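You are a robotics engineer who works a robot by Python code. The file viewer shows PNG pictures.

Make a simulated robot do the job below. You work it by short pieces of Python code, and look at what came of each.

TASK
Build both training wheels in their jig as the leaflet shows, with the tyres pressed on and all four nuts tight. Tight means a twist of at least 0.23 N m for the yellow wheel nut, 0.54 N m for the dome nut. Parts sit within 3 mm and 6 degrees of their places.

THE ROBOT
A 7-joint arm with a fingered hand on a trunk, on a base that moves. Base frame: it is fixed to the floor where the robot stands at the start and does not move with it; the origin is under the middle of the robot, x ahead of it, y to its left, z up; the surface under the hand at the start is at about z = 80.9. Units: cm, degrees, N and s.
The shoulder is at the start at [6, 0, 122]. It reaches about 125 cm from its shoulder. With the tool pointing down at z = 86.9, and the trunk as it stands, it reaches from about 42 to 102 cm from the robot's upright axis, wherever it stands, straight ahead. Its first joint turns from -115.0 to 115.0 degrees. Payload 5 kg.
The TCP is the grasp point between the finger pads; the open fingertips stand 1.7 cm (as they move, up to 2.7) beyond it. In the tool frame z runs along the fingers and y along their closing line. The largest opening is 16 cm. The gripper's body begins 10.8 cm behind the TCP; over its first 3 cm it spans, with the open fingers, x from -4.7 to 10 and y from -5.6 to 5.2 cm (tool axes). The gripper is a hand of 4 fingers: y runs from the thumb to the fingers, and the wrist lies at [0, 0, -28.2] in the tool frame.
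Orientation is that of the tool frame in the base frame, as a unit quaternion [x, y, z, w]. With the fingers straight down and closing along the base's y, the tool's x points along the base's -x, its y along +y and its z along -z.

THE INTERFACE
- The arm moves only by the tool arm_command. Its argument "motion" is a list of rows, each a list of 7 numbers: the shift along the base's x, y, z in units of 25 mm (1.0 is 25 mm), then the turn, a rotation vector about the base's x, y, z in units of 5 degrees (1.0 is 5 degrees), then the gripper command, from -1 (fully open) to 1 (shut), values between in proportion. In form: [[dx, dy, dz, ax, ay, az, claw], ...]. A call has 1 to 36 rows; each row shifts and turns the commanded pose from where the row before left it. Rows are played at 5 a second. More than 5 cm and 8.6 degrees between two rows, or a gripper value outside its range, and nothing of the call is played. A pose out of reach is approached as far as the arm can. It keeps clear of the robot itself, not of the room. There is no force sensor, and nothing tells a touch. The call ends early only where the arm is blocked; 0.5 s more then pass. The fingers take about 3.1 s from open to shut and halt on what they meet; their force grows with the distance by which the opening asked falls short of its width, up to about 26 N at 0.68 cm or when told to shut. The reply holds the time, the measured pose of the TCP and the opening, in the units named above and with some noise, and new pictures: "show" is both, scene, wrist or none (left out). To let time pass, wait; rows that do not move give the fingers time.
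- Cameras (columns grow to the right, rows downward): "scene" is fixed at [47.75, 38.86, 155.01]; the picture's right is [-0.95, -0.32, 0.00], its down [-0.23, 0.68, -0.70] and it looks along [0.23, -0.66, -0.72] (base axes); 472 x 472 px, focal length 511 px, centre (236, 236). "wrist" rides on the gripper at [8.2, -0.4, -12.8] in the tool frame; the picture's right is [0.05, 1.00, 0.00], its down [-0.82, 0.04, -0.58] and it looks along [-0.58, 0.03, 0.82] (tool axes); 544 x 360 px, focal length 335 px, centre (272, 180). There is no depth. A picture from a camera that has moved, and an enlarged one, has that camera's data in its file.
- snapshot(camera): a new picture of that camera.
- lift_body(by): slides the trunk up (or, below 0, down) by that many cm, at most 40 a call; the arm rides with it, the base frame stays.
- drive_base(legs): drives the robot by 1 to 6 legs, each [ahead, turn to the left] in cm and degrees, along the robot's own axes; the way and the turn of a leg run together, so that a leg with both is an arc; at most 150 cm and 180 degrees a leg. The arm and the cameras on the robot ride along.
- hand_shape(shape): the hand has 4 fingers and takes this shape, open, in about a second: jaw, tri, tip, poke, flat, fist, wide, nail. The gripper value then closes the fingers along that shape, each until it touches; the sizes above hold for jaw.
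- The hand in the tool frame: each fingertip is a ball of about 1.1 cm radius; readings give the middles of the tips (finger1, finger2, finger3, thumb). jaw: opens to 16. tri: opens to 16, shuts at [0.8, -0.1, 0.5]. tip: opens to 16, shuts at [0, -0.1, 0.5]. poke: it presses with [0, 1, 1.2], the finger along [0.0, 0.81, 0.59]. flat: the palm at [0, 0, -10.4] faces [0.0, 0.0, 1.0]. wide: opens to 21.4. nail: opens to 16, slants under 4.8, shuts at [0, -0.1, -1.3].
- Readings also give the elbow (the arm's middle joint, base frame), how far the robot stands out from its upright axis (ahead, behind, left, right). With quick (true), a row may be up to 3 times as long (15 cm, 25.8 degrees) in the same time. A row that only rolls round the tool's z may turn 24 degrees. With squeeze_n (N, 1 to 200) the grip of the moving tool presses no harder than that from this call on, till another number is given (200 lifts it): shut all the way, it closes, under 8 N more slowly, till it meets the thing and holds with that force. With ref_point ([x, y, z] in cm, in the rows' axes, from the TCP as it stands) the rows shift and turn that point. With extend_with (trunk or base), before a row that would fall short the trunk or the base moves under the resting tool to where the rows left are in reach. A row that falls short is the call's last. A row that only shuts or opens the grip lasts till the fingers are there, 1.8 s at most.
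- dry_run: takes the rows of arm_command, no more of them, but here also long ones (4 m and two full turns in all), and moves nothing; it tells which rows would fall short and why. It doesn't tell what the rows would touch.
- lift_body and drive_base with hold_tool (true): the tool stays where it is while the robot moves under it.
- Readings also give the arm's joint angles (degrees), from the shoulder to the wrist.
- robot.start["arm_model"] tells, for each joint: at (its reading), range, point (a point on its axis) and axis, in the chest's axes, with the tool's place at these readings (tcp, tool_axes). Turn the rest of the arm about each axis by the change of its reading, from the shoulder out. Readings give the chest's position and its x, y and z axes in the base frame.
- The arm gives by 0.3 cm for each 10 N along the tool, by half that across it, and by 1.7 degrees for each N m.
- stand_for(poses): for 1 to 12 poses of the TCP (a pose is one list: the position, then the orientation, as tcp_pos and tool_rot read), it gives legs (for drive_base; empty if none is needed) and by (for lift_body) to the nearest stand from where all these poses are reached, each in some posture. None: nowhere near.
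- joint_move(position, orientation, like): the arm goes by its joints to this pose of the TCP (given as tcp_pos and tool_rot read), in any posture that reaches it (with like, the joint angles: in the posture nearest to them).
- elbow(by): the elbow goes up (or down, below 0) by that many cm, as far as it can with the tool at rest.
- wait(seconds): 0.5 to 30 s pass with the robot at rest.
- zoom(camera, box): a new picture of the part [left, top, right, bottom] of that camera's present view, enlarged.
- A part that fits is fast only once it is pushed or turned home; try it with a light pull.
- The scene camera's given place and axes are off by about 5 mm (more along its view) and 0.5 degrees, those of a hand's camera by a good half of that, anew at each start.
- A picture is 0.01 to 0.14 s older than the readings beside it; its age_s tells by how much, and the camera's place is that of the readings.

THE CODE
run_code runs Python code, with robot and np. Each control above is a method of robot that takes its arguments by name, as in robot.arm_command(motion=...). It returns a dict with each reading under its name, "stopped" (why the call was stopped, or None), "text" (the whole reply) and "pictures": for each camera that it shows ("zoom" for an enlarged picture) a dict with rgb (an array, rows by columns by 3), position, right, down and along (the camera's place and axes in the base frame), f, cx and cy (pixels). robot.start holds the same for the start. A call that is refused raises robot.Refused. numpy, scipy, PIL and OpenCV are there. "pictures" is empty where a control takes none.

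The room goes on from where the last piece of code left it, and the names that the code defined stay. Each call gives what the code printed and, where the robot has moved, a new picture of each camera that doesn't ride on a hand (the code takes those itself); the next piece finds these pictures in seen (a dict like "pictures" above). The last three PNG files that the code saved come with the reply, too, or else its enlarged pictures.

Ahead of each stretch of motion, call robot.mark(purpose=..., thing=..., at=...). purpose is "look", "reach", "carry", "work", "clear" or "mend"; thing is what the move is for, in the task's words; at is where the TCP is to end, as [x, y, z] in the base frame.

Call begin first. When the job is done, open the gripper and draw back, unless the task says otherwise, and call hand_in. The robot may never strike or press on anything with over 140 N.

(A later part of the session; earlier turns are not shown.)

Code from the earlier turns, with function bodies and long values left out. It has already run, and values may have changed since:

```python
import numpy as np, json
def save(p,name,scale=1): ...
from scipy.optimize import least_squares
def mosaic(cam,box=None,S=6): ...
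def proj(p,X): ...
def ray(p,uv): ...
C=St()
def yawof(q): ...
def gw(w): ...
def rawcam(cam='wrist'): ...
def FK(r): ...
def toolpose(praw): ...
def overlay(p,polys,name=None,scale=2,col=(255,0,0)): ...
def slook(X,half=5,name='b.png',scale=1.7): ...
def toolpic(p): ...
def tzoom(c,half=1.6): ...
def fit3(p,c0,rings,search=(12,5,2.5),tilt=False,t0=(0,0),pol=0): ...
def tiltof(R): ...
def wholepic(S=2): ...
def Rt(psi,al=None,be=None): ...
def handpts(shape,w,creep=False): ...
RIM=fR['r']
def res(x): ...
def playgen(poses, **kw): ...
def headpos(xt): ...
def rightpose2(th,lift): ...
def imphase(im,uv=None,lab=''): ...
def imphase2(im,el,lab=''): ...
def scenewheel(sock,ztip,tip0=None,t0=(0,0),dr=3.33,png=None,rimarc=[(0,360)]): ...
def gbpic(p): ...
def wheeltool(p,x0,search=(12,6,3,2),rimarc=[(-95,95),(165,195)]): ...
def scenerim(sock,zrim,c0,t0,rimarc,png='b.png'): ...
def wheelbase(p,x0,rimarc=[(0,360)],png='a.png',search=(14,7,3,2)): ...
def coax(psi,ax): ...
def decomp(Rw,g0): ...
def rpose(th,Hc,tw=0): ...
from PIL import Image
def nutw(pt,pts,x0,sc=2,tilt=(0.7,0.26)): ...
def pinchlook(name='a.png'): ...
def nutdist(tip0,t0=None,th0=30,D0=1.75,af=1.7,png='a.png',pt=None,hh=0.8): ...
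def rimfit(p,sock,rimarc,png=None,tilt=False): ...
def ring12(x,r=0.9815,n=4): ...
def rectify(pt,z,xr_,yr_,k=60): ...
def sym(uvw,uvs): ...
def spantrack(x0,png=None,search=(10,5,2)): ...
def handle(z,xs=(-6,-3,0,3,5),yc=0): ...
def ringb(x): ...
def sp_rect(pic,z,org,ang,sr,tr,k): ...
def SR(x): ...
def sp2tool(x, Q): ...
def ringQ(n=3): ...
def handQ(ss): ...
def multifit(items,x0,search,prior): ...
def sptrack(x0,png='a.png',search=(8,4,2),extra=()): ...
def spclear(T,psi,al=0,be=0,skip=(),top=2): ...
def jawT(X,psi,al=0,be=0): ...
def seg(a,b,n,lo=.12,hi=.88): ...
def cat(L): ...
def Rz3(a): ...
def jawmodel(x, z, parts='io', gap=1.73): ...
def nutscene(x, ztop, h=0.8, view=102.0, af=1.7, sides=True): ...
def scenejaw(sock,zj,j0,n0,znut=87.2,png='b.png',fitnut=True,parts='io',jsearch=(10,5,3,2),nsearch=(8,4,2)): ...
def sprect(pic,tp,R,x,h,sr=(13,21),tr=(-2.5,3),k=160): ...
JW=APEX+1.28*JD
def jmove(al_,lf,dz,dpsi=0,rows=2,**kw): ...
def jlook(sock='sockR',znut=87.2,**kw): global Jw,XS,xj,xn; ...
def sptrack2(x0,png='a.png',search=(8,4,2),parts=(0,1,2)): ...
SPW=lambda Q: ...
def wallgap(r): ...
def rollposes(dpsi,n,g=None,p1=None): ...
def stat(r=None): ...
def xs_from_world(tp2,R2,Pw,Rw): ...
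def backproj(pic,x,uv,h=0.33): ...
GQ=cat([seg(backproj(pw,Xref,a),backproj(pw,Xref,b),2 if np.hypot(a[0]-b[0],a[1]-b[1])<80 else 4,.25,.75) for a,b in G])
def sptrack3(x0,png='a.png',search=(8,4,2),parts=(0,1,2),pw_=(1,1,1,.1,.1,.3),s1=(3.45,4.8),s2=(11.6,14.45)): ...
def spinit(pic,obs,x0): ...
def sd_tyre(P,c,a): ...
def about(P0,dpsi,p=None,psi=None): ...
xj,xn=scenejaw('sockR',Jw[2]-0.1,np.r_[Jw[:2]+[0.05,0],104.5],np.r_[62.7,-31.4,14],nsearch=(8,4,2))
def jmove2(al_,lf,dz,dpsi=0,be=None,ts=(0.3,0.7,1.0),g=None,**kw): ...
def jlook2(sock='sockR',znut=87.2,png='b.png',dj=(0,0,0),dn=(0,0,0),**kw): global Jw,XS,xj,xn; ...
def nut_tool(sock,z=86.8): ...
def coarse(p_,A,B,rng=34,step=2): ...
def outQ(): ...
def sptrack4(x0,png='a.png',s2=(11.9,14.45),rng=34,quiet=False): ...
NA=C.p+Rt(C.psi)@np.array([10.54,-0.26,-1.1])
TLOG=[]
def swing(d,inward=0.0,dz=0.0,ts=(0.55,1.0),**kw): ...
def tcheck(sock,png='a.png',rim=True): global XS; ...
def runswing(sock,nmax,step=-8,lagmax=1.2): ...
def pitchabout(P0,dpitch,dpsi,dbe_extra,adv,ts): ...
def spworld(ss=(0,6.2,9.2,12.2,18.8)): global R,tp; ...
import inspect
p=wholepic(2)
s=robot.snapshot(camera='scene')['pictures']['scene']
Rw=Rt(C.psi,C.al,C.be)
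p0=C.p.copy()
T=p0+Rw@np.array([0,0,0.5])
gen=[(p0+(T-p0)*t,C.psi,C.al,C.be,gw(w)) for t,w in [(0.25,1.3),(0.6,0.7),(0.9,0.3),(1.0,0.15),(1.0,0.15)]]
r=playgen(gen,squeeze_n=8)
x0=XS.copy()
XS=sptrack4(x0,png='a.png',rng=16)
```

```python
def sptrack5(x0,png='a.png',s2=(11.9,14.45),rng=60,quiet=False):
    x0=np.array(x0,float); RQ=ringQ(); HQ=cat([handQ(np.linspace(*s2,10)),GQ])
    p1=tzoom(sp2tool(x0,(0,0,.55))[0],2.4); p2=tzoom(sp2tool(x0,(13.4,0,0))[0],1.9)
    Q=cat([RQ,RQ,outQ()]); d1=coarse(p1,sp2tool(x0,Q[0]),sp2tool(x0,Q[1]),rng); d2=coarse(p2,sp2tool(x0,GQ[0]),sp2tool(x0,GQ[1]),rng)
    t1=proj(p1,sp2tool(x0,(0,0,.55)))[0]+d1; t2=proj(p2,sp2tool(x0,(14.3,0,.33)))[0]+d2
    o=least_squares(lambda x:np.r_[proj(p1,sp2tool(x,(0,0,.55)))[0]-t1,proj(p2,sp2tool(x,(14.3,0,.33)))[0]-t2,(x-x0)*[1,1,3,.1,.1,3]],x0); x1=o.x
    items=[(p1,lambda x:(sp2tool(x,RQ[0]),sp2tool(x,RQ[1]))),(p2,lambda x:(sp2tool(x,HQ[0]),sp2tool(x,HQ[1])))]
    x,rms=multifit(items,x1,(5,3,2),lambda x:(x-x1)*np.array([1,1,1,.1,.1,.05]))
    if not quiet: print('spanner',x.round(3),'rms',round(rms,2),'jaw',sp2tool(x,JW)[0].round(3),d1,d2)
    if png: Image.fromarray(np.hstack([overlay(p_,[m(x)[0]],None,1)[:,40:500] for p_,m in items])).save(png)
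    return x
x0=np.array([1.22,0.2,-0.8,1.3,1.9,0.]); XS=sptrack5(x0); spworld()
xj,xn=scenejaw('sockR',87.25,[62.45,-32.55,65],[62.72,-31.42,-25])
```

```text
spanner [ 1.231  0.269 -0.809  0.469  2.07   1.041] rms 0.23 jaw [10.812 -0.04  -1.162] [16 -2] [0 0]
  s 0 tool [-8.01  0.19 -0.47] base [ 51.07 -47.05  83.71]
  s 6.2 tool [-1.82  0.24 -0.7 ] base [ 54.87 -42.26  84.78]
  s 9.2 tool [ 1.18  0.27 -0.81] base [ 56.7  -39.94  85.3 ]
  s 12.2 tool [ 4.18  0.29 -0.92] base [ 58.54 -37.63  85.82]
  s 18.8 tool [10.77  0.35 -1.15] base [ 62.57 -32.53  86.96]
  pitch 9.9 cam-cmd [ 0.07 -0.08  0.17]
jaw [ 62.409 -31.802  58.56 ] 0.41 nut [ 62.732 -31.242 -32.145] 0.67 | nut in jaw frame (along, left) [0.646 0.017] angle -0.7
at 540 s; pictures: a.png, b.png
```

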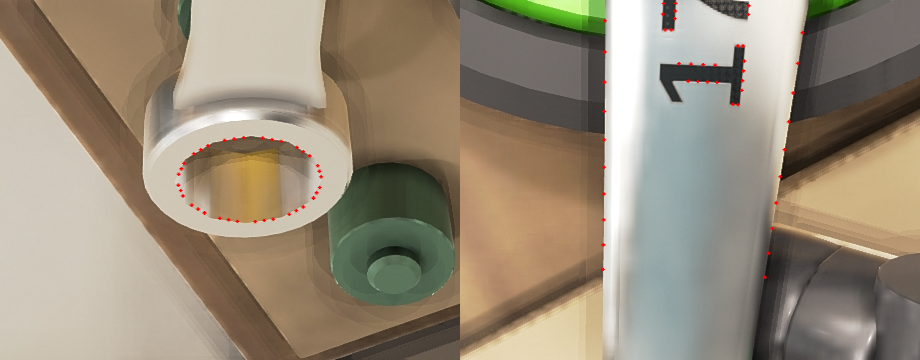

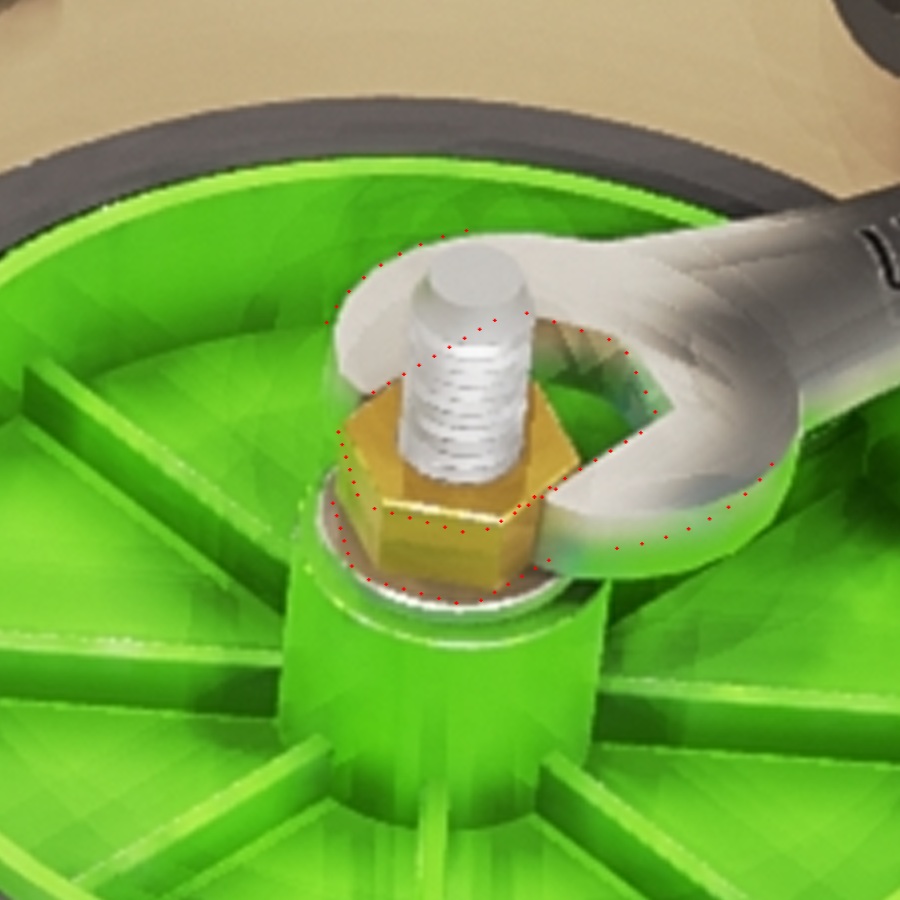

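```python
robot.mark(purpose='work',thing='yellow nut',at=[55.9,-40.2,85.3])
r=jmove2(0.55,0,-0.05,be=1.5,ts=(0.2,0.5,0.8,1.0)); print(r['fingertips'],r['width'])
XS=sptrack5(XS); spworld()
slook(np.array([61.5,-33,86.5]),4,'b.png',2)
```

```text
t=541.3 cmd=[ 55.848 -40.199  85.298] psi=-127.8 err=[-0.018 -0.121  0.082] dpsi=-0.00 tilt=[ 1.12 -0.98] w=0.69 j=[50.4, 48.1, 13.8, 106.2, -19.0, 27.9, 13.8] 
[[3.08, 1.09, 0.49], [-0.01, 1.16, 0.57], [-3.03, 1.05, 0.53], [0.05, -1.3, 0.24]] 0.69
spanner [ 1.169  0.396 -1.12  -0.358  0.48  -0.625] rms 0.23 jaw [10.75  -0.052 -1.196] [16 38] [ 4 10]
  s 0 tool [-8.08  0.45 -1.04] base [ 51.19 -46.81  86.24]
  s 6.2 tool [-1.88  0.42 -1.09] base [ 54.96 -41.89  86.45]
  s 9.2 tool [ 1.12  0.4  -1.12] base [ 56.79 -39.52  86.55]
  s 12.2 tool [ 4.12  0.38 -1.14] base [ 58.62 -37.14  86.65]
  s 18.8 tool [10.72  0.34 -1.2 ] base [ 62.64 -31.91  86.87]
  pitch 1.9 cam-cmd [-0.04  0.07  0.1 ]
at 541 s; pictures: scene, a.png, b.png
```

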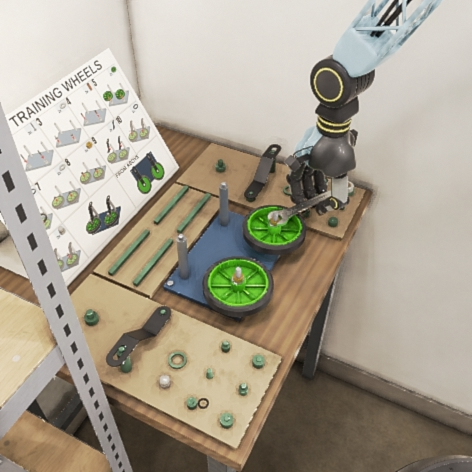

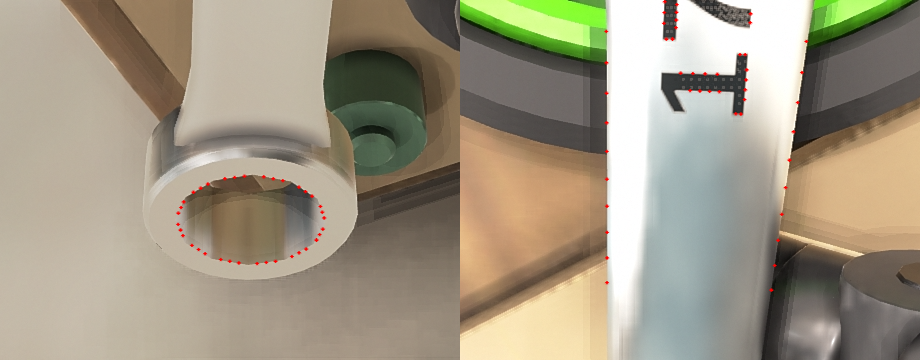

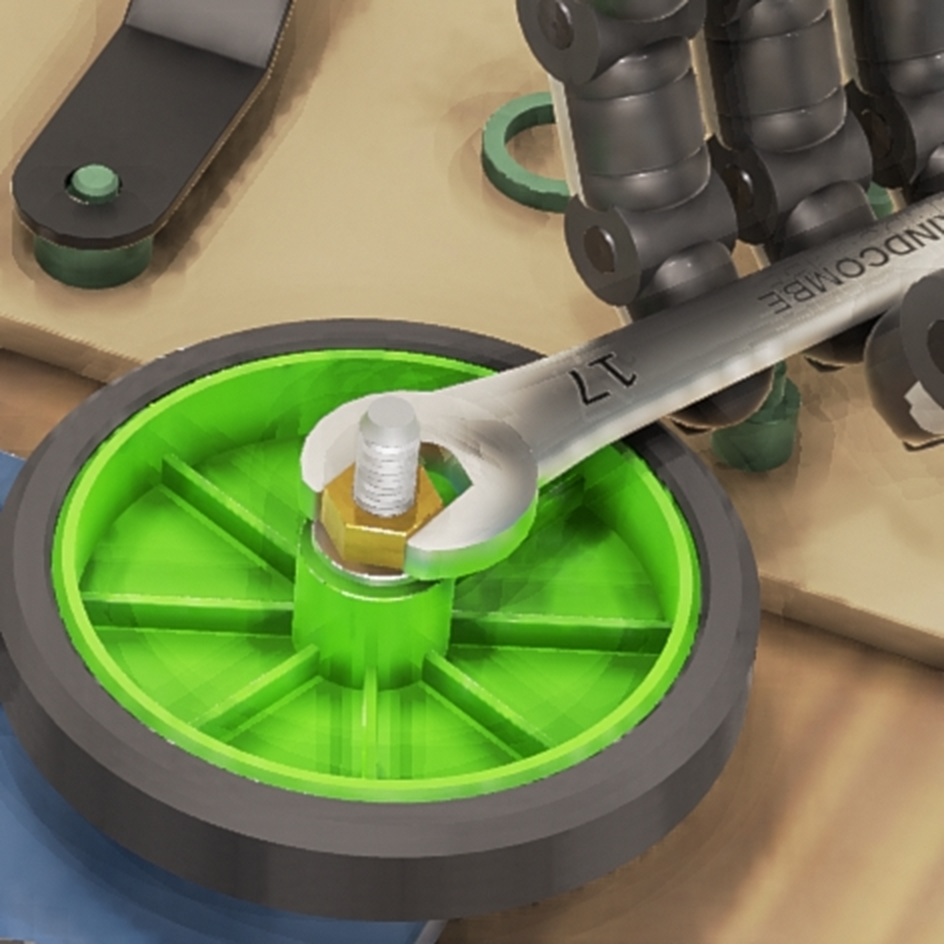

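```python
r=jmove2(0.6,0,-0.03,be=-0.2,ts=(0.25,0.6,0.9,1.0),squeeze_n=200); print(r['fingertips'],r['width'])
XS=sptrack5(XS); spworld()
xj,xn=scenejaw('sockR',87.13,[62.72,-31.42,67],[62.72,-31.42,-25])
```

```text
t=542.6 cmd=[ 56.05  -39.674  85.586] psi=-127.8 err=[ 0.01  -0.006  0.114] dpsi=-0.15 tilt=[-0.2   0.41] w=0.0 j=[47.7, 47.5, 11.9, 106.6, -19.7, 28.0, 16.0] 
[[3.0, -0.04, 0.2], [-0.02, 1.3, 0.65], [-3.04, -0.19, 0.22], [-0.01, -0.26, -0.16]] 0.0
spanner [ 1.142  0.545 -1.868 -1.171 -0.252 -2.51 ] rms 0.27 jaw [10.716 -0.038 -1.809] [20 60] [ 8 18]
  s 0 tool [-8.11  0.73 -1.91] base [ 51.52 -46.4   87.61]
  s 6.2 tool [-1.91  0.61 -1.88] base [ 55.22 -41.43  87.55]
  s 9.2 tool [ 1.09  0.55 -1.87] base [ 57.02 -39.03  87.51]
  s 12.2 tool [ 4.09  0.48 -1.86] base [ 58.81 -36.62  87.48]
  s 18.8 tool [10.69  0.35 -1.83] base [ 62.76 -31.33  87.41]
  pitch -0.6 cam-cmd [-0.14  0.11  0.07]
jaw [ 62.697 -31.369  72.5  ] 0.25 nut [ 62.652 -31.298 -17.004] 0.26 | nut in jaw frame (along, left) [0.055 0.064] angle 0.5
at 543 s; pictures: scene, a.png, b.png
```

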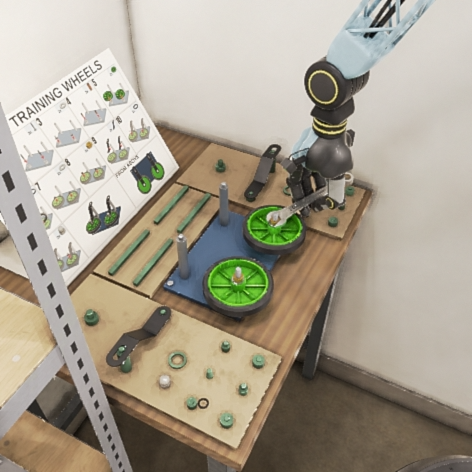

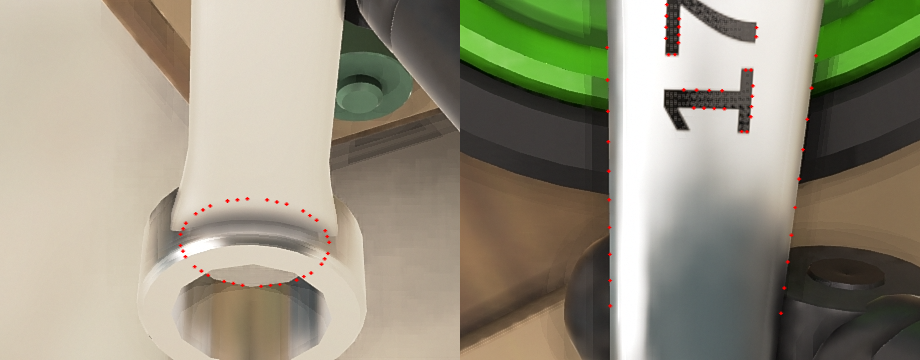

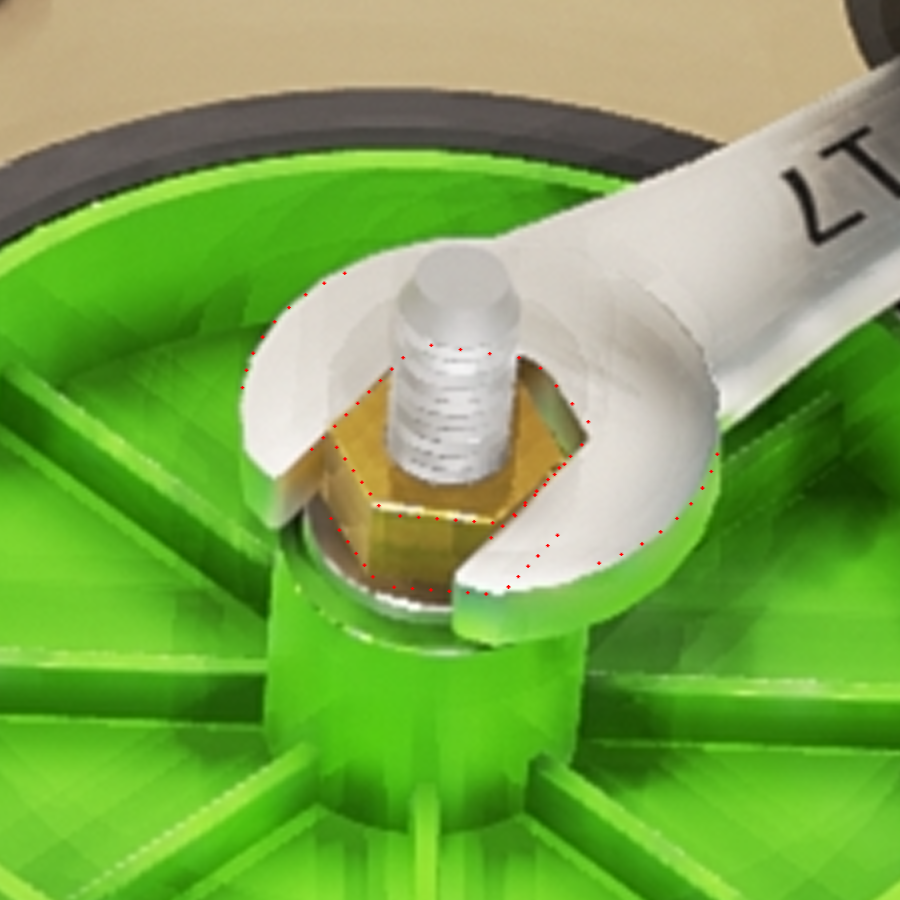

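```python
x0=XS.copy(); x0[2]=-2.0; x0[4]=-3; x0[5]=0
XS=sptrack5(x0); spworld()
save(wholepic(2),'c.png',1)
slook(np.array([58,-37,87]),9,'b.png',1.9)
```

```text
spanner [ 1.12   0.529 -2.165 -0.926 -4.622 -2.325] rms 0.15 jaw [10.664 -0.013 -1.377] [-8 28] [0 2]
  s 0 tool [-8.1   0.68 -2.91] base [ 51.48 -46.36  88.61]
  s 6.2 tool [-1.92  0.58 -2.41] base [ 55.2  -41.42  88.07]
  s 9.2 tool [ 1.07  0.53 -2.17] base [ 56.99 -39.03  87.81]
  s 12.2 tool [ 4.06  0.48 -1.93] base [ 58.79 -36.65  87.55]
  s 18.8 tool [10.64  0.37 -1.4 ] base [ 62.75 -31.39  86.98]
  pitch -5.0 cam-cmd [-0.14  0.11  0.07]
at 543 s; pictures: a.png, c.png, b.png
```

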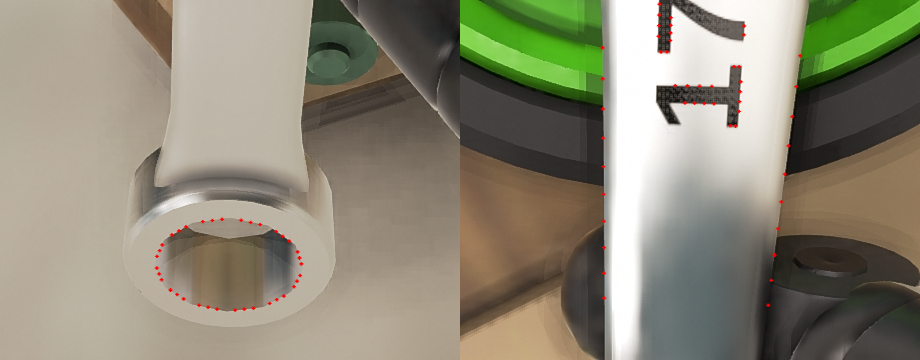

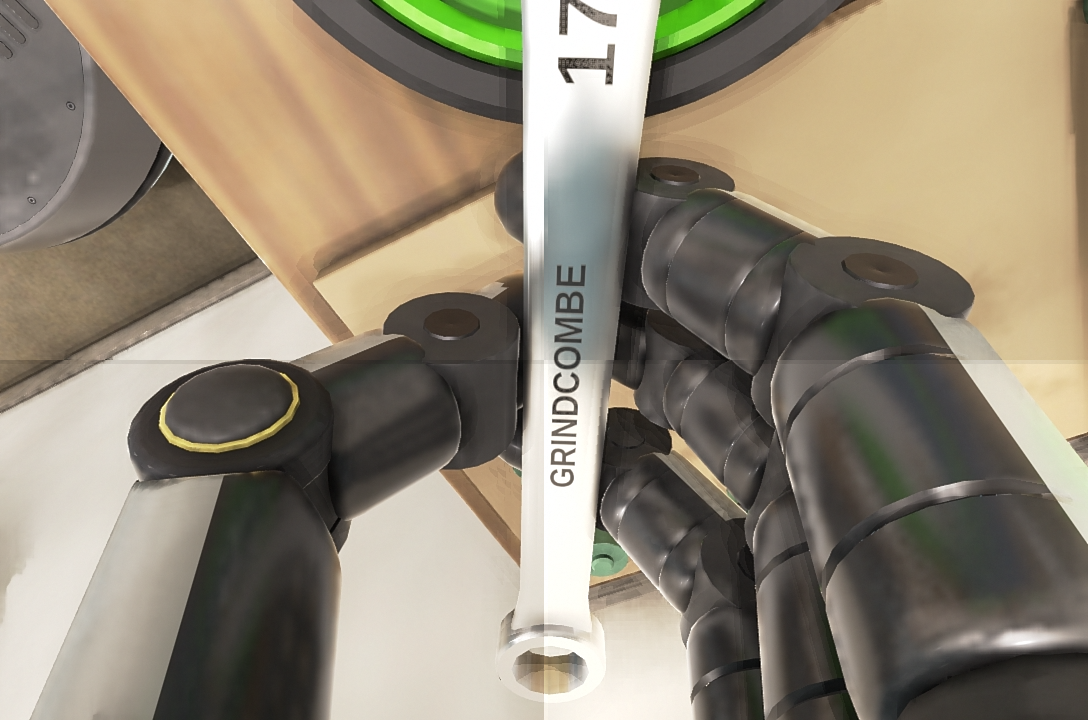

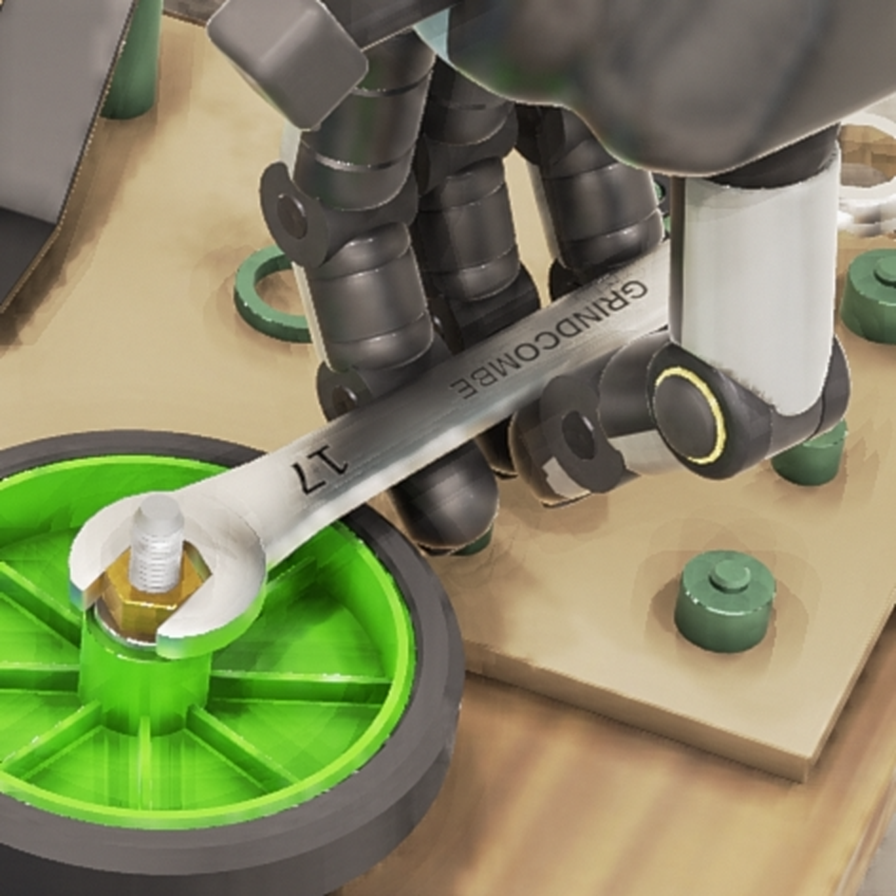

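```python
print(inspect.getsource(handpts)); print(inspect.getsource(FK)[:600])
p=wholepic(2)
for nm,uv,x in [('front knuckle',(675,175),4.15),('front mid joint',(880,269),4.25),('thumb knuckle',(452,323),1.3),('thumb mid',(232,408),1.4)]:
    o,d=p['position'],ray(p,np.array(uv,float)); d=np.ravel(d); t=(x-o[0])/d[0]; print(nm,(o+t*d).round(2))
```

```text
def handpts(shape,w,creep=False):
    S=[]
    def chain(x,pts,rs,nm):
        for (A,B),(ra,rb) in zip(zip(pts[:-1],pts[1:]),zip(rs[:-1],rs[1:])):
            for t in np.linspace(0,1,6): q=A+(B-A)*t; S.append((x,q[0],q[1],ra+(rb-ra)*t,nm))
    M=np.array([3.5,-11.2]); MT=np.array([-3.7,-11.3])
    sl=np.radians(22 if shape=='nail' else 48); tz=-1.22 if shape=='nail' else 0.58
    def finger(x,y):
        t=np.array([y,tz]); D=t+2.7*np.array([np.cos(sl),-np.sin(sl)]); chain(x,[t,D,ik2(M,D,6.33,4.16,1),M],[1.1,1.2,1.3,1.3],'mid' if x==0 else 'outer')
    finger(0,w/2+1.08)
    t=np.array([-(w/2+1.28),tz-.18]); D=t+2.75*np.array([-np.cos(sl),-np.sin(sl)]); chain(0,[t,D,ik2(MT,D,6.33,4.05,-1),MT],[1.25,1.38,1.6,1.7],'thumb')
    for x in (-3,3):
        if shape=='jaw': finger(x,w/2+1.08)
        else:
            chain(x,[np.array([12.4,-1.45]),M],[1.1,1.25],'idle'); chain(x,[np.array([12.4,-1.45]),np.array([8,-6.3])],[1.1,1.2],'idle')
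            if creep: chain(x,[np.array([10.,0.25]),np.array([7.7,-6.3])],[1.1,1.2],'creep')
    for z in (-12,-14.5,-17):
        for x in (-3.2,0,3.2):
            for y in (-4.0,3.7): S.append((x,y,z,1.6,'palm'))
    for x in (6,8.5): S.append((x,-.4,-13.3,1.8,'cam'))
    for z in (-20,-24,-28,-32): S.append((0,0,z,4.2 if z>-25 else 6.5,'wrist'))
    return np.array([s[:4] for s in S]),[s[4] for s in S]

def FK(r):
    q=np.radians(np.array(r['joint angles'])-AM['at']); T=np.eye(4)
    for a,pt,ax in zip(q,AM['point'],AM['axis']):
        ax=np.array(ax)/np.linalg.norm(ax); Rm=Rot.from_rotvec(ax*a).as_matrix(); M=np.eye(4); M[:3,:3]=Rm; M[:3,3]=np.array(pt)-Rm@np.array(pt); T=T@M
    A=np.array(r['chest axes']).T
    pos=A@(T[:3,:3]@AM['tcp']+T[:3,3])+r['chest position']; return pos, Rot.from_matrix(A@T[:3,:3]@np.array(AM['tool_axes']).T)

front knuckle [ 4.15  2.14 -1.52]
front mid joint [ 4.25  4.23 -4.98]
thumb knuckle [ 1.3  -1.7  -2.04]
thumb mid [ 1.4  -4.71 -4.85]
at 543 s; pictures: 2672_zoom.png, 2673_zoom.png, 2674_zoom.png
```

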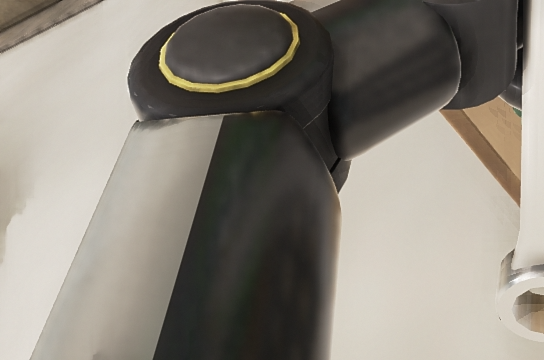

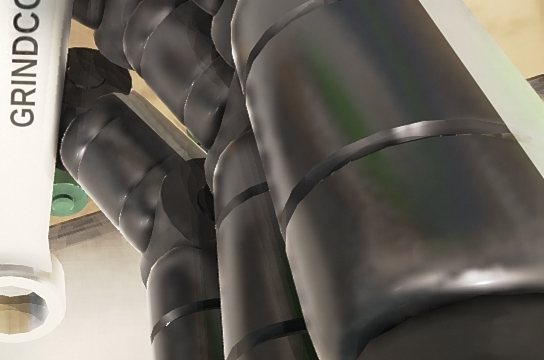

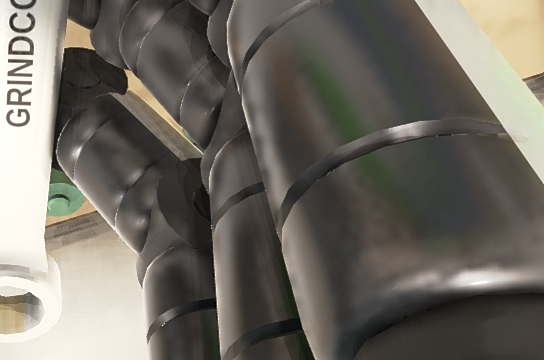

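```python
def tcheck(sock,png='a.png',rim=True,c0=None):
    global XS
    XS=sptrack5(XS,png=png,rng=40); r=C.last; ft=np.array(r['fingertips']); out=dict(psi=C.psi,XS=XS.copy(),ft=ft,err=np.array(r['tcp_pos'])-C.p,dpsi=((yawof(r['tool_rot'])[0]-C.psi+180)%360)-180,j=r['joint angles'])
    if rim:
        pw2=toolpic(mosaic('wrist',[60,0,484,100],3)); base=rawcam(); tp,R=toolpose(base); t0=tiltof(R)
        c0=Rt(C.psi).T@(np.r_[NA[:2],85.63]-C.p)-[0.09,0,0]
        f=fit3(gbpic(pw2),c0,[(RIM,0,[(137,166),(194,223)])],search=(24,10,4,2),t0=t0); out['rim']=f['c']; out['f']=f; out['pw']=pw2
        print('  rim',f['c'],'nominal',c0,round(f['rms'],2),'-> cmd frame',(C.p+Rt(C.psi)@(f['c']+[.09,0,0])).round(2),'cam frame',(tp+R@f['c']).round(2))
    print('  tips y',ft[:,1],'z',ft[:,2],'gap',wallgap(r)); TLOG.append(out); return out
o=tcheck('sockR'); print('JW cmd',C.p+Rt(C.psi)@sp2tool(XS,JW)[0]); save(o['pw'],'b.png',1)
for t in TLOG: print(round(t['psi'],1),t['XS'].round(2),t.get('rim'),t['err'].round(2))
```

```text
spanner [ 1.12   0.529 -2.168 -0.932 -4.605 -2.421] rms 0.18 jaw [10.665 -0.014 -1.382] [0 0] [0 0]
  rim [10.663 -0.004 -0.009] nominal [10.583 -0.036 -0.081] 0.03 -> cmd frame [ 62.64 -31.17  85.56] cam frame [ 62.45 -31.15  85.59]
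  tips y [-0.04  1.3  -0.19 -0.26] z [ 0.2   0.65  0.22 -0.16] gap 25.1
JW cmd [ 62.577 -31.234  86.931]
-97.8 [ 0.29  0.09 -0.34  1.01  4.68 -0.48] [10.404 -0.246  0.106] [0.07 0.03 0.1 ]
-105.8 [ 0.28  0.1  -0.37  0.4   4.2  -0.26] [10.405 -0.347  0.18 ] [ 0.08 -0.05  0.19]
-113.8 [ 0.27  0.1  -0.37  0.99  4.6  -0.59] [10.403 -0.242  0.114] [-0.03  0.05  0.14]
-121.8 [ 0.25  0.04 -0.23  0.61  6.34 -3.56] [10.377 -0.249  0.107] [-0.01 -0.2   0.02]
-129.8 [ 0.19  0.14 -0.   -0.67  5.65 -3.44] [10.364 -0.227  0.144] [ 0.05 -0.06  0.06]
-127.8 [ 1.12  0.53 -2.17 -0.93 -4.61 -2.42] [10.663 -0.004 -0.009] [ 0.01 -0.01  0.11]
at 543 s; pictures: a.png, b.png
```

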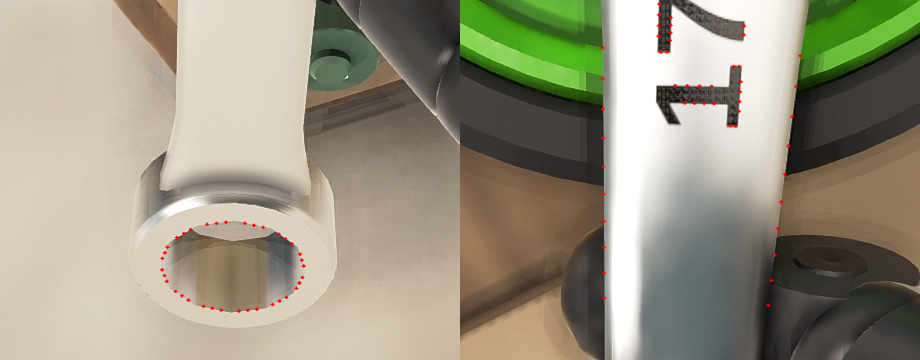

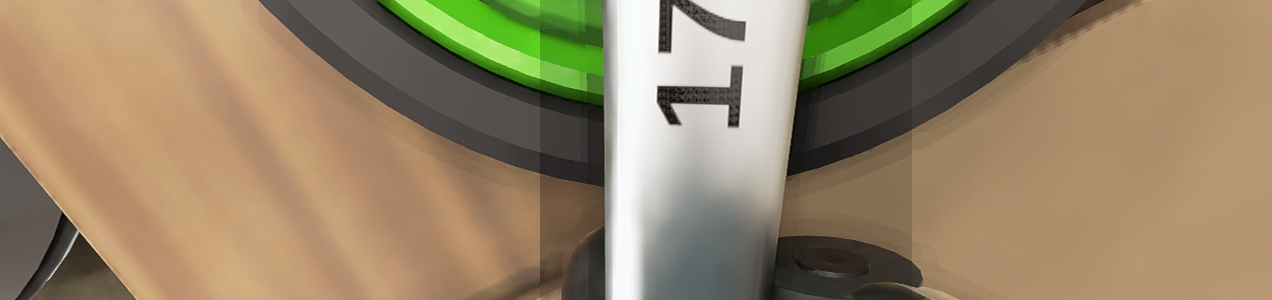

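```python
def jawoff(out=0.0,X=None):
    X=XS if X is None else X; a=np.radians(15.3); return sp2tool(X,np.array(JW,float)+out*np.array([np.cos(a),np.sin(a),0]))[0]
def swing2(d,be=None,al=None,out=None,z=None,n=None,**kw):
    # turn about the vertical through NA; optionally glide to a new lean / nut depth / jaw height
    be=C.be if be is None else be; al=C.al if al is None else al; n=n or max(2,int(np.ceil(abs(d)/4.5)))
    off0=Rt(C.psi).T@(NA-C.p); off1=off0.copy()
    if out is not None: off1=jawoff(out); P1=np.r_[NA[:2],NA[2] if z is None else z]
    else: P1=NA.copy()
    gen=[]
    for t in np.linspace(0,1,n+1)[1:]:
        psi=C.psi+d*t; b=C.be+(be-C.be)*t; a=C.al+(al-C.al)*t
        gen.append((NA+(P1-NA)*t-Rt(psi,a,b)@(off0+(off1-off0)*t),psi,a,b,C.g))
    r=playgen(gen,**kw); NA[:]=P1; return r
NA=np.array([62.58,-31.22,86.93])
r=swing2(-8,be=3.3,out=0.15,z=86.82,n=3)
o=tcheck('sockR'); slook(np.array([60.5,-33,86.5]),5,'b.png',1.9)
```

```text
t=543.7 cmd=[ 54.941 -38.729  84.832] psi=-135.8 err=[ 0.099 -0.021  0.108] dpsi=-0.01 tilt=[ 2.29 -2.29] w=0.0 j=[50.4, 47.5, 13.2, 108.9, -15.4, 24.9, 18.5] 
spanner [ 1.169  0.476 -2.276 -1.115 -4.737 -1.784] rms 0.24 jaw [10.711 -0.097 -1.472] [0 6] [-6 -4]
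  rim [10.567 -0.058 -0.094] nominal [10.65  -0.056 -0.18 ] 0.06 -> cmd frame [ 62.52 -31.27  85.54] cam frame [ 62.55 -31.18  85.63]
  tips y [-0.05  1.33 -0.32 -0.1 ] z [0.23 0.71 0.21 0.08] gap 23.5
at 544 s; pictures: scene, a.png, b.png
```

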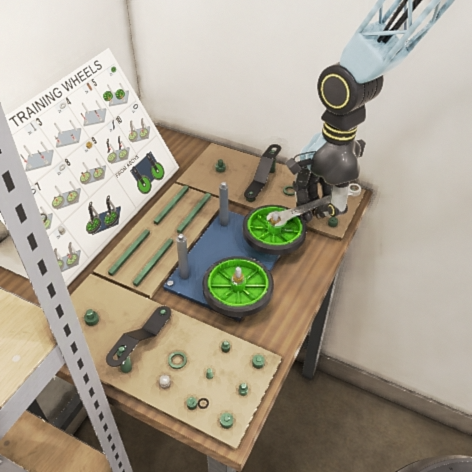

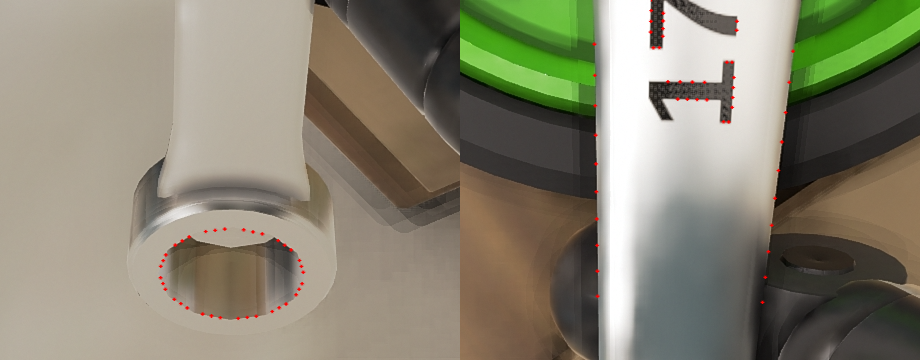

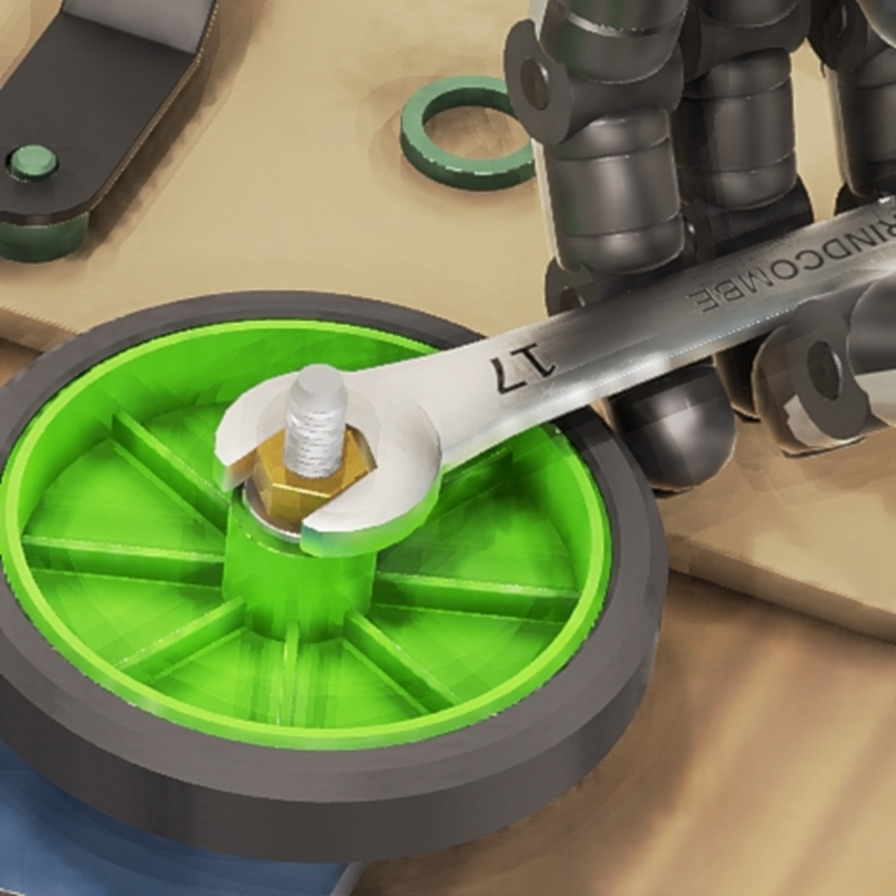

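```python
def runswing(sock,nmax,step=-7,lagmax=0.8):
    ref=XS.copy()
    for k in range(nmax):
        prev=XS.copy(); swing2(step,n=2); o=tcheck(sock); c0=Rt(C.psi).T@(np.r_[NA[:2],85.63]-C.p)-[0.09,0,0]
        axt=o['rim']+Rt(C.psi).T@np.array([0,0,1.2]); out=axt-sp2tool(XS,JW)[0]
        print('  lag',round(XS[3]-ref[3],2),'dy',round(XS[1]-ref[1],2),'dz',round(XS[2]-ref[2],2),'nut-JW',out.round(2),'rim-nom',(o['rim']-c0).round(2))
        if abs(XS[3]-prev[3])>lagmax or abs(XS[3]-ref[3])>1.5*lagmax or abs(XS[1]-ref[1])>0.15 or abs(XS[2]-ref[2])>0.25 or out[0]>0.6 or np.abs(o['rim']-c0)[:2].max()>0.3 or abs(XS[4]-ref[4])>2 or abs(o['dpsi'])>0.5: print('  check'); break
runswing('sockR',4); slook(np.array([60.5,-32,86.5]),5,'b.png',1.9)
```

```text
t=544.6 cmd=[ 54.082 -37.742  84.832] psi=-142.8 err=[-0.032 -0.018  0.018] dpsi=0.13 tilt=[ 2.15 -2.42] w=0.0 j=[48.9, 46.5, 11.3, 111.2, -12.9, 22.9, 23.5] 
spanner [ 1.181  0.466 -2.288 -0.706 -4.77  -1.978] rms 0.22 jaw [10.726 -0.039 -1.478] [-6  0] [ 2 -2]
  rim [10.603 -0.006 -0.084] nominal [10.65  -0.056 -0.18 ] 0.03 -> cmd frame [ 62.58 -31.29  85.53] cam frame [ 62.52 -31.08  85.54]
  tips y [-0.24  1.22 -0.34 -0.1 ] z [0.23 0.7  0.26 0.08] gap 24.7
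  lag 0.41 dy -0.01 dz -0.01 nut-JW [-0.05  0.03  0.2 ] rim-nom [-0.05  0.05  0.1 ]
t=545.4 cmd=[ 53.351 -36.658  84.832] psi=-149.8 err=[-0.141 -0.212  0.138] dpsi=0.06 tilt=[ 1.66 -2.64] w=0.0 j=[46.9, 45.4, 9.2, 113.5, -10.1, 20.7, 28.7] 
spanner [ 1.388  0.676 -2.534 -1.914 -6.416 -1.116] rms 0.21 jaw [10.894 -0.029 -1.455] [34 24] [ 14 -20]
  rim [10.745 -0.026 -0.1  ] nominal [10.65  -0.056 -0.18 ] 0.04 -> cmd frame [ 62.68 -31.2   85.56] cam frame [ 62.51 -31.21  85.72]
  tips y [-0.5   1.37 -0.53  0.43] z [ 0.16  0.83  0.06 -0.34] gap 26.0
  lag -0.8 dy 0.2 dz -0.26 nut-JW [-0.08  0.    0.16] rim-nom [0.1  0.03 0.08]
  check
at 545 s; pictures: scene, a.png, b.png
```

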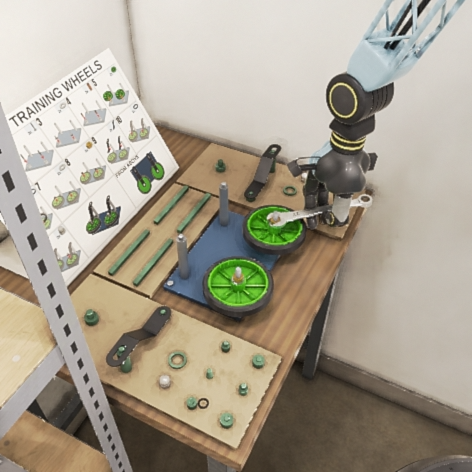

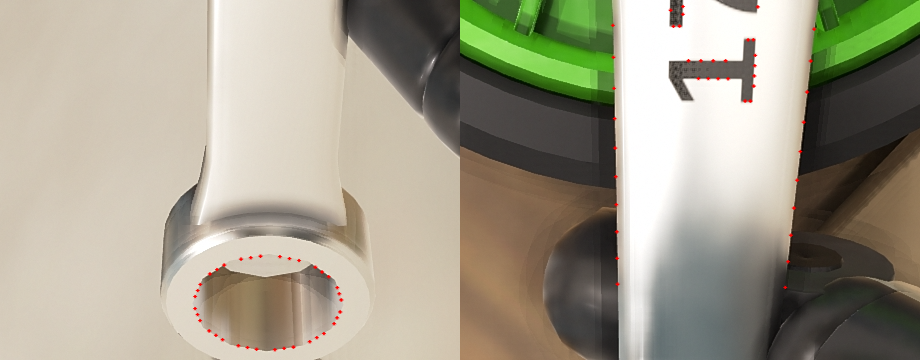

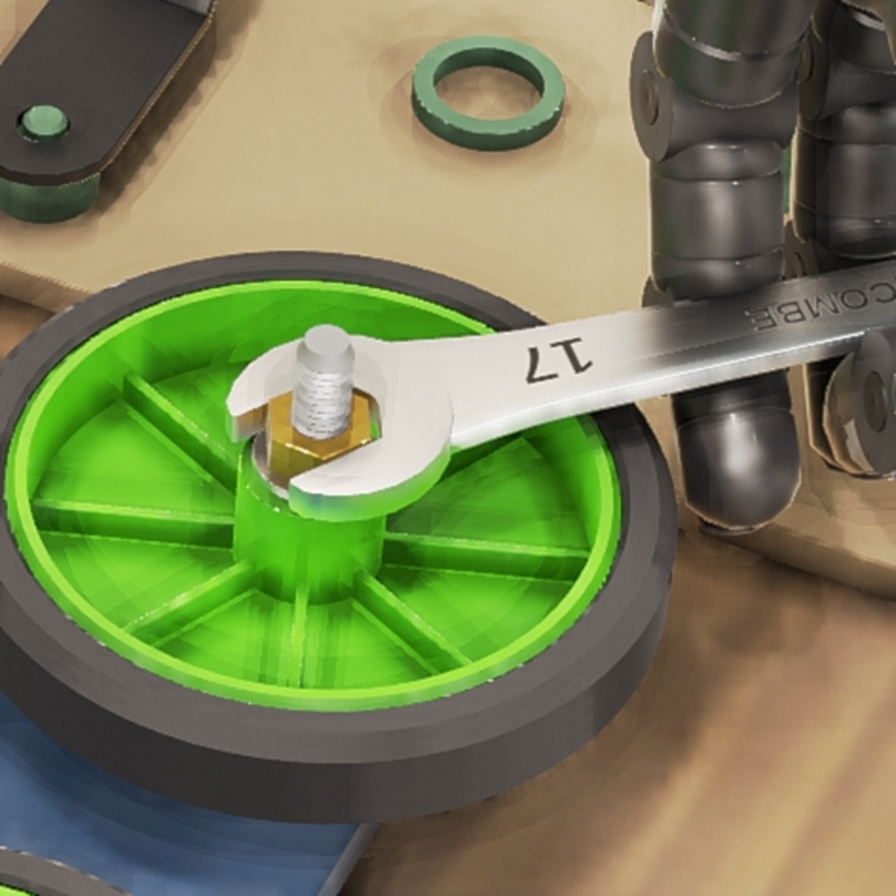

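```python
p=wholepic(2); save(p,'c.png',1); spworld()
xj,xn=scenejaw('sockR',87.15,[62.7,-31.4,C.psi+195.3-XS[3]],[62.7,-31.4,C.psi+195.3-XS[3]-90],png='b.png')
slook(np.array([54,-36,88]),8,'a.png',1.9)
```

```text
s 0 tool [-7.8   0.98 -3.57] base [ 46.86 -41.51  88.17]
  s 6.2 tool [-1.64  0.78 -2.87] base [ 52.1  -38.22  87.81]
  s 9.2 tool [ 1.34  0.68 -2.54] base [ 54.64 -36.62  87.64]
  s 12.2 tool [ 4.32  0.58 -2.2 ] base [ 57.17 -35.03  87.47]
  s 18.8 tool [10.87  0.36 -1.47] base [ 62.75 -31.52  87.09]
  pitch -3.3 cam-cmd [-0.09  0.01  0.2 ]
jaw [ 62.73  -31.254  50.959] 0.26 nut [ 62.628 -31.267 -37.569] 0.22 | nut in jaw frame (along, left) [-0.074  0.071] angle 1.5
at 545 s; pictures: c.png, b.png, a.png
```

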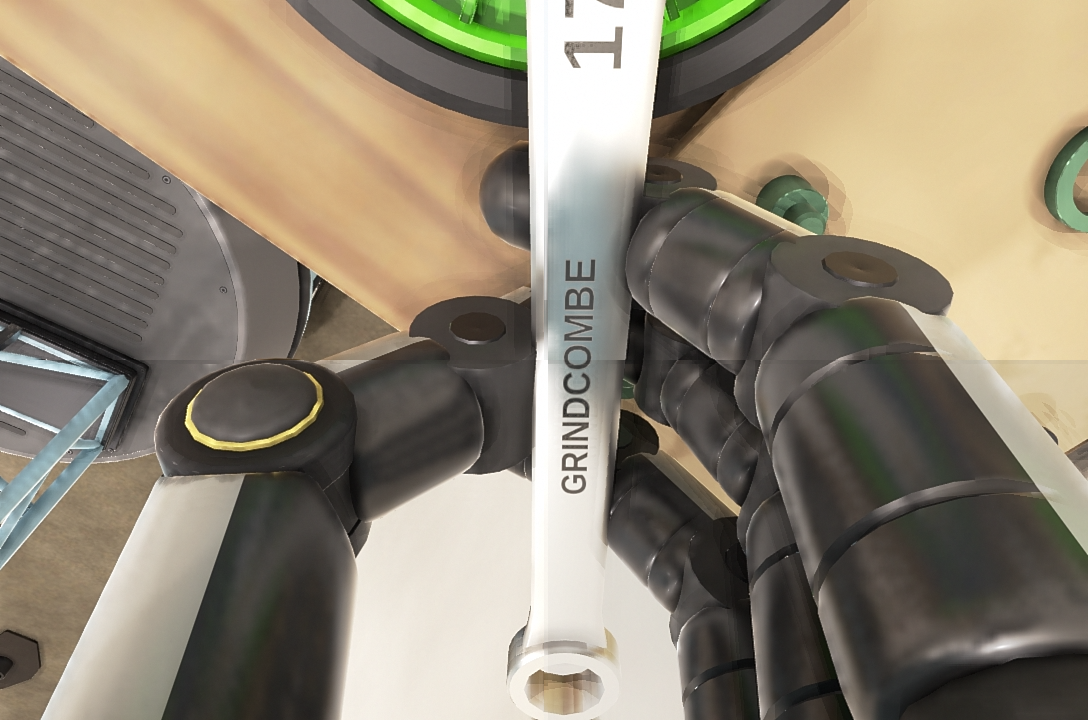

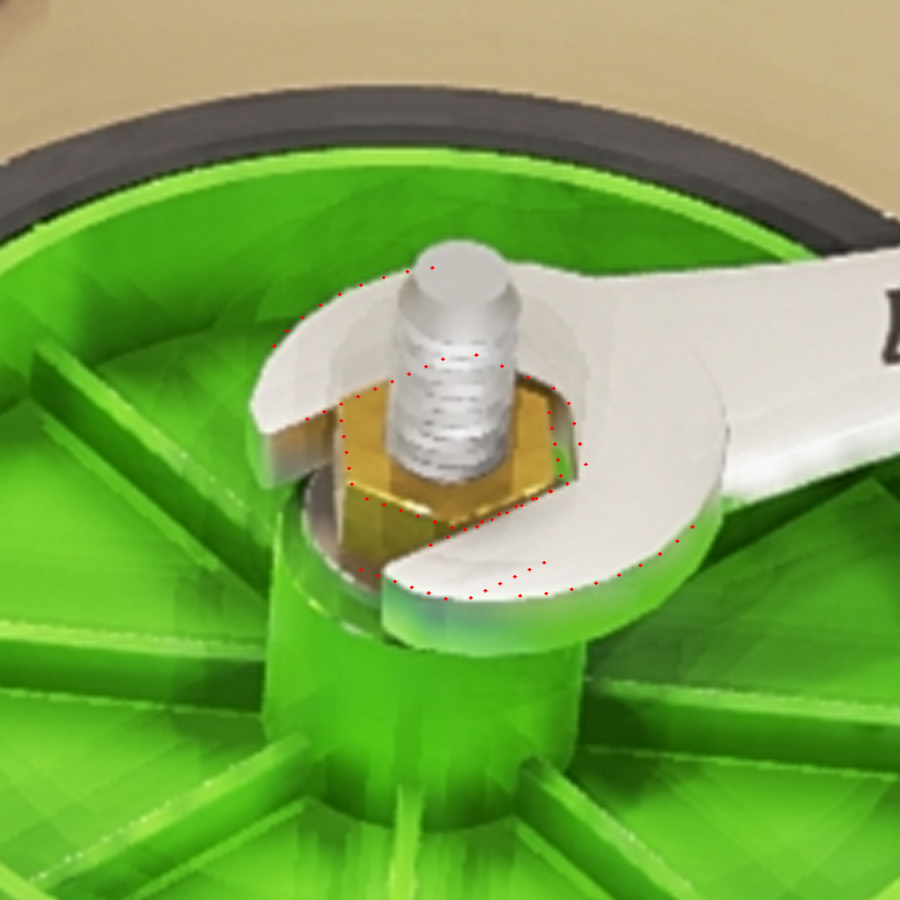

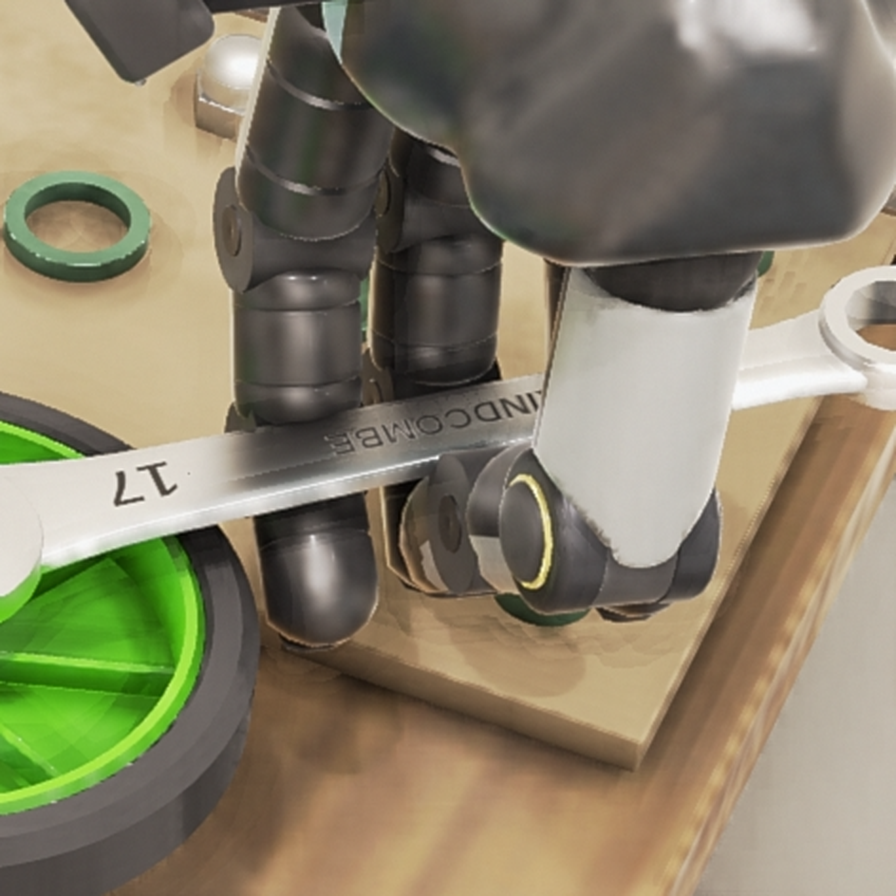

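```python
r=swing2(-7,be=5.0,out=0.08,z=86.8,n=2)
o=tcheck('sockR')
runswing('sockR',3); slook(np.array([60.5,-31,86.5]),5,'b.png',1.9)
```

```text
t=546.3 cmd=[ 52.673 -35.525  84.403] psi=-156.8 err=[-0.143 -0.045  0.067] dpsi=0.24 tilt=[ 1.79 -4.66] w=0.0 j=[47.0, 44.9, 9.0, 116.1, -6.8, 17.1, 32.4] 
spanner [ 1.55   0.617 -2.6   -1.346 -6.503 -0.666] rms 0.15 jaw [11.061  0.006 -1.51 ] [-10  -2] [  0 -18]
  rim [10.85   0.013 -0.161] nominal [10.778 -0.053 -0.28 ] 0.01 -> cmd frame [ 62.68 -31.25  85.52] cam frame [ 62.54 -31.23  85.71]
  tips y [-0.5   1.53 -0.58  0.49] z [ 0.16  1.02  0.22 -0.26] gap 26.3
t=547.2 cmd=[ 52.222 -34.286  84.403] psi=-163.8 err=[-0.202 -0.204  0.157] dpsi=0.25 tilt=[ 1.38 -4.77] w=0.0 j=[44.8, 44.1, 7.1, 118.2, -3.6, 15.1, 37.4] 
spanner [ 1.596  0.634 -2.444 -1.123 -5.695 -0.691] rms 0.17 jaw [11.123  0.06  -1.488] [ -2 -22] [ 2 -6]
  rim [10.806  0.06  -0.112] nominal [10.778 -0.053 -0.28 ] 0.05 -> cmd frame [ 62.65 -31.32  85.46] cam frame [ 62.53 -31.18  85.63]
  tips y [ 0.5   1.37  0.42 -0.29] z [0.56 0.95 0.59 0.17] gap 27.5
  lag 0.22 dy 0.02 dz 0.16 nut-JW [-0.21 -0.    0.18] rim-nom [0.03 0.11 0.17]
t=548.5 cmd=[ 51.926 -33.001  84.403] psi=-170.8 err=[-0.096  0.061  0.227] dpsi=-0.02 tilt=[ 0.74 -4.88] w=0.0 j=[42.1, 43.5, 5.2, 120.0, -0.1, 13.3, 42.6] 
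spanner [ 1.505  0.516 -2.065  0.349 -3.526 -5.275] rms 0.28 jaw [11.071  0.188 -1.44 ] [-34 -40] [-4  6]
  rim [10.743 -0.053  0.391] nominal [10.778 -0.053 -0.28 ] 0.24 -> cmd frame [ 62.6  -31.22  84.96] cam frame [ 62.6  -31.04  85.02]
  tips y [ 0.28  1.22  0.23 -0.11] z [0.39 0.98 0.39 0.  ] gap 29.2
  lag 1.7 dy -0.1 dz 0.54 nut-JW [-0.22 -0.24  0.64] rim-nom [-0.03 -0.    0.67]
  check
at 549 s; pictures: scene, a.png, b.png
```

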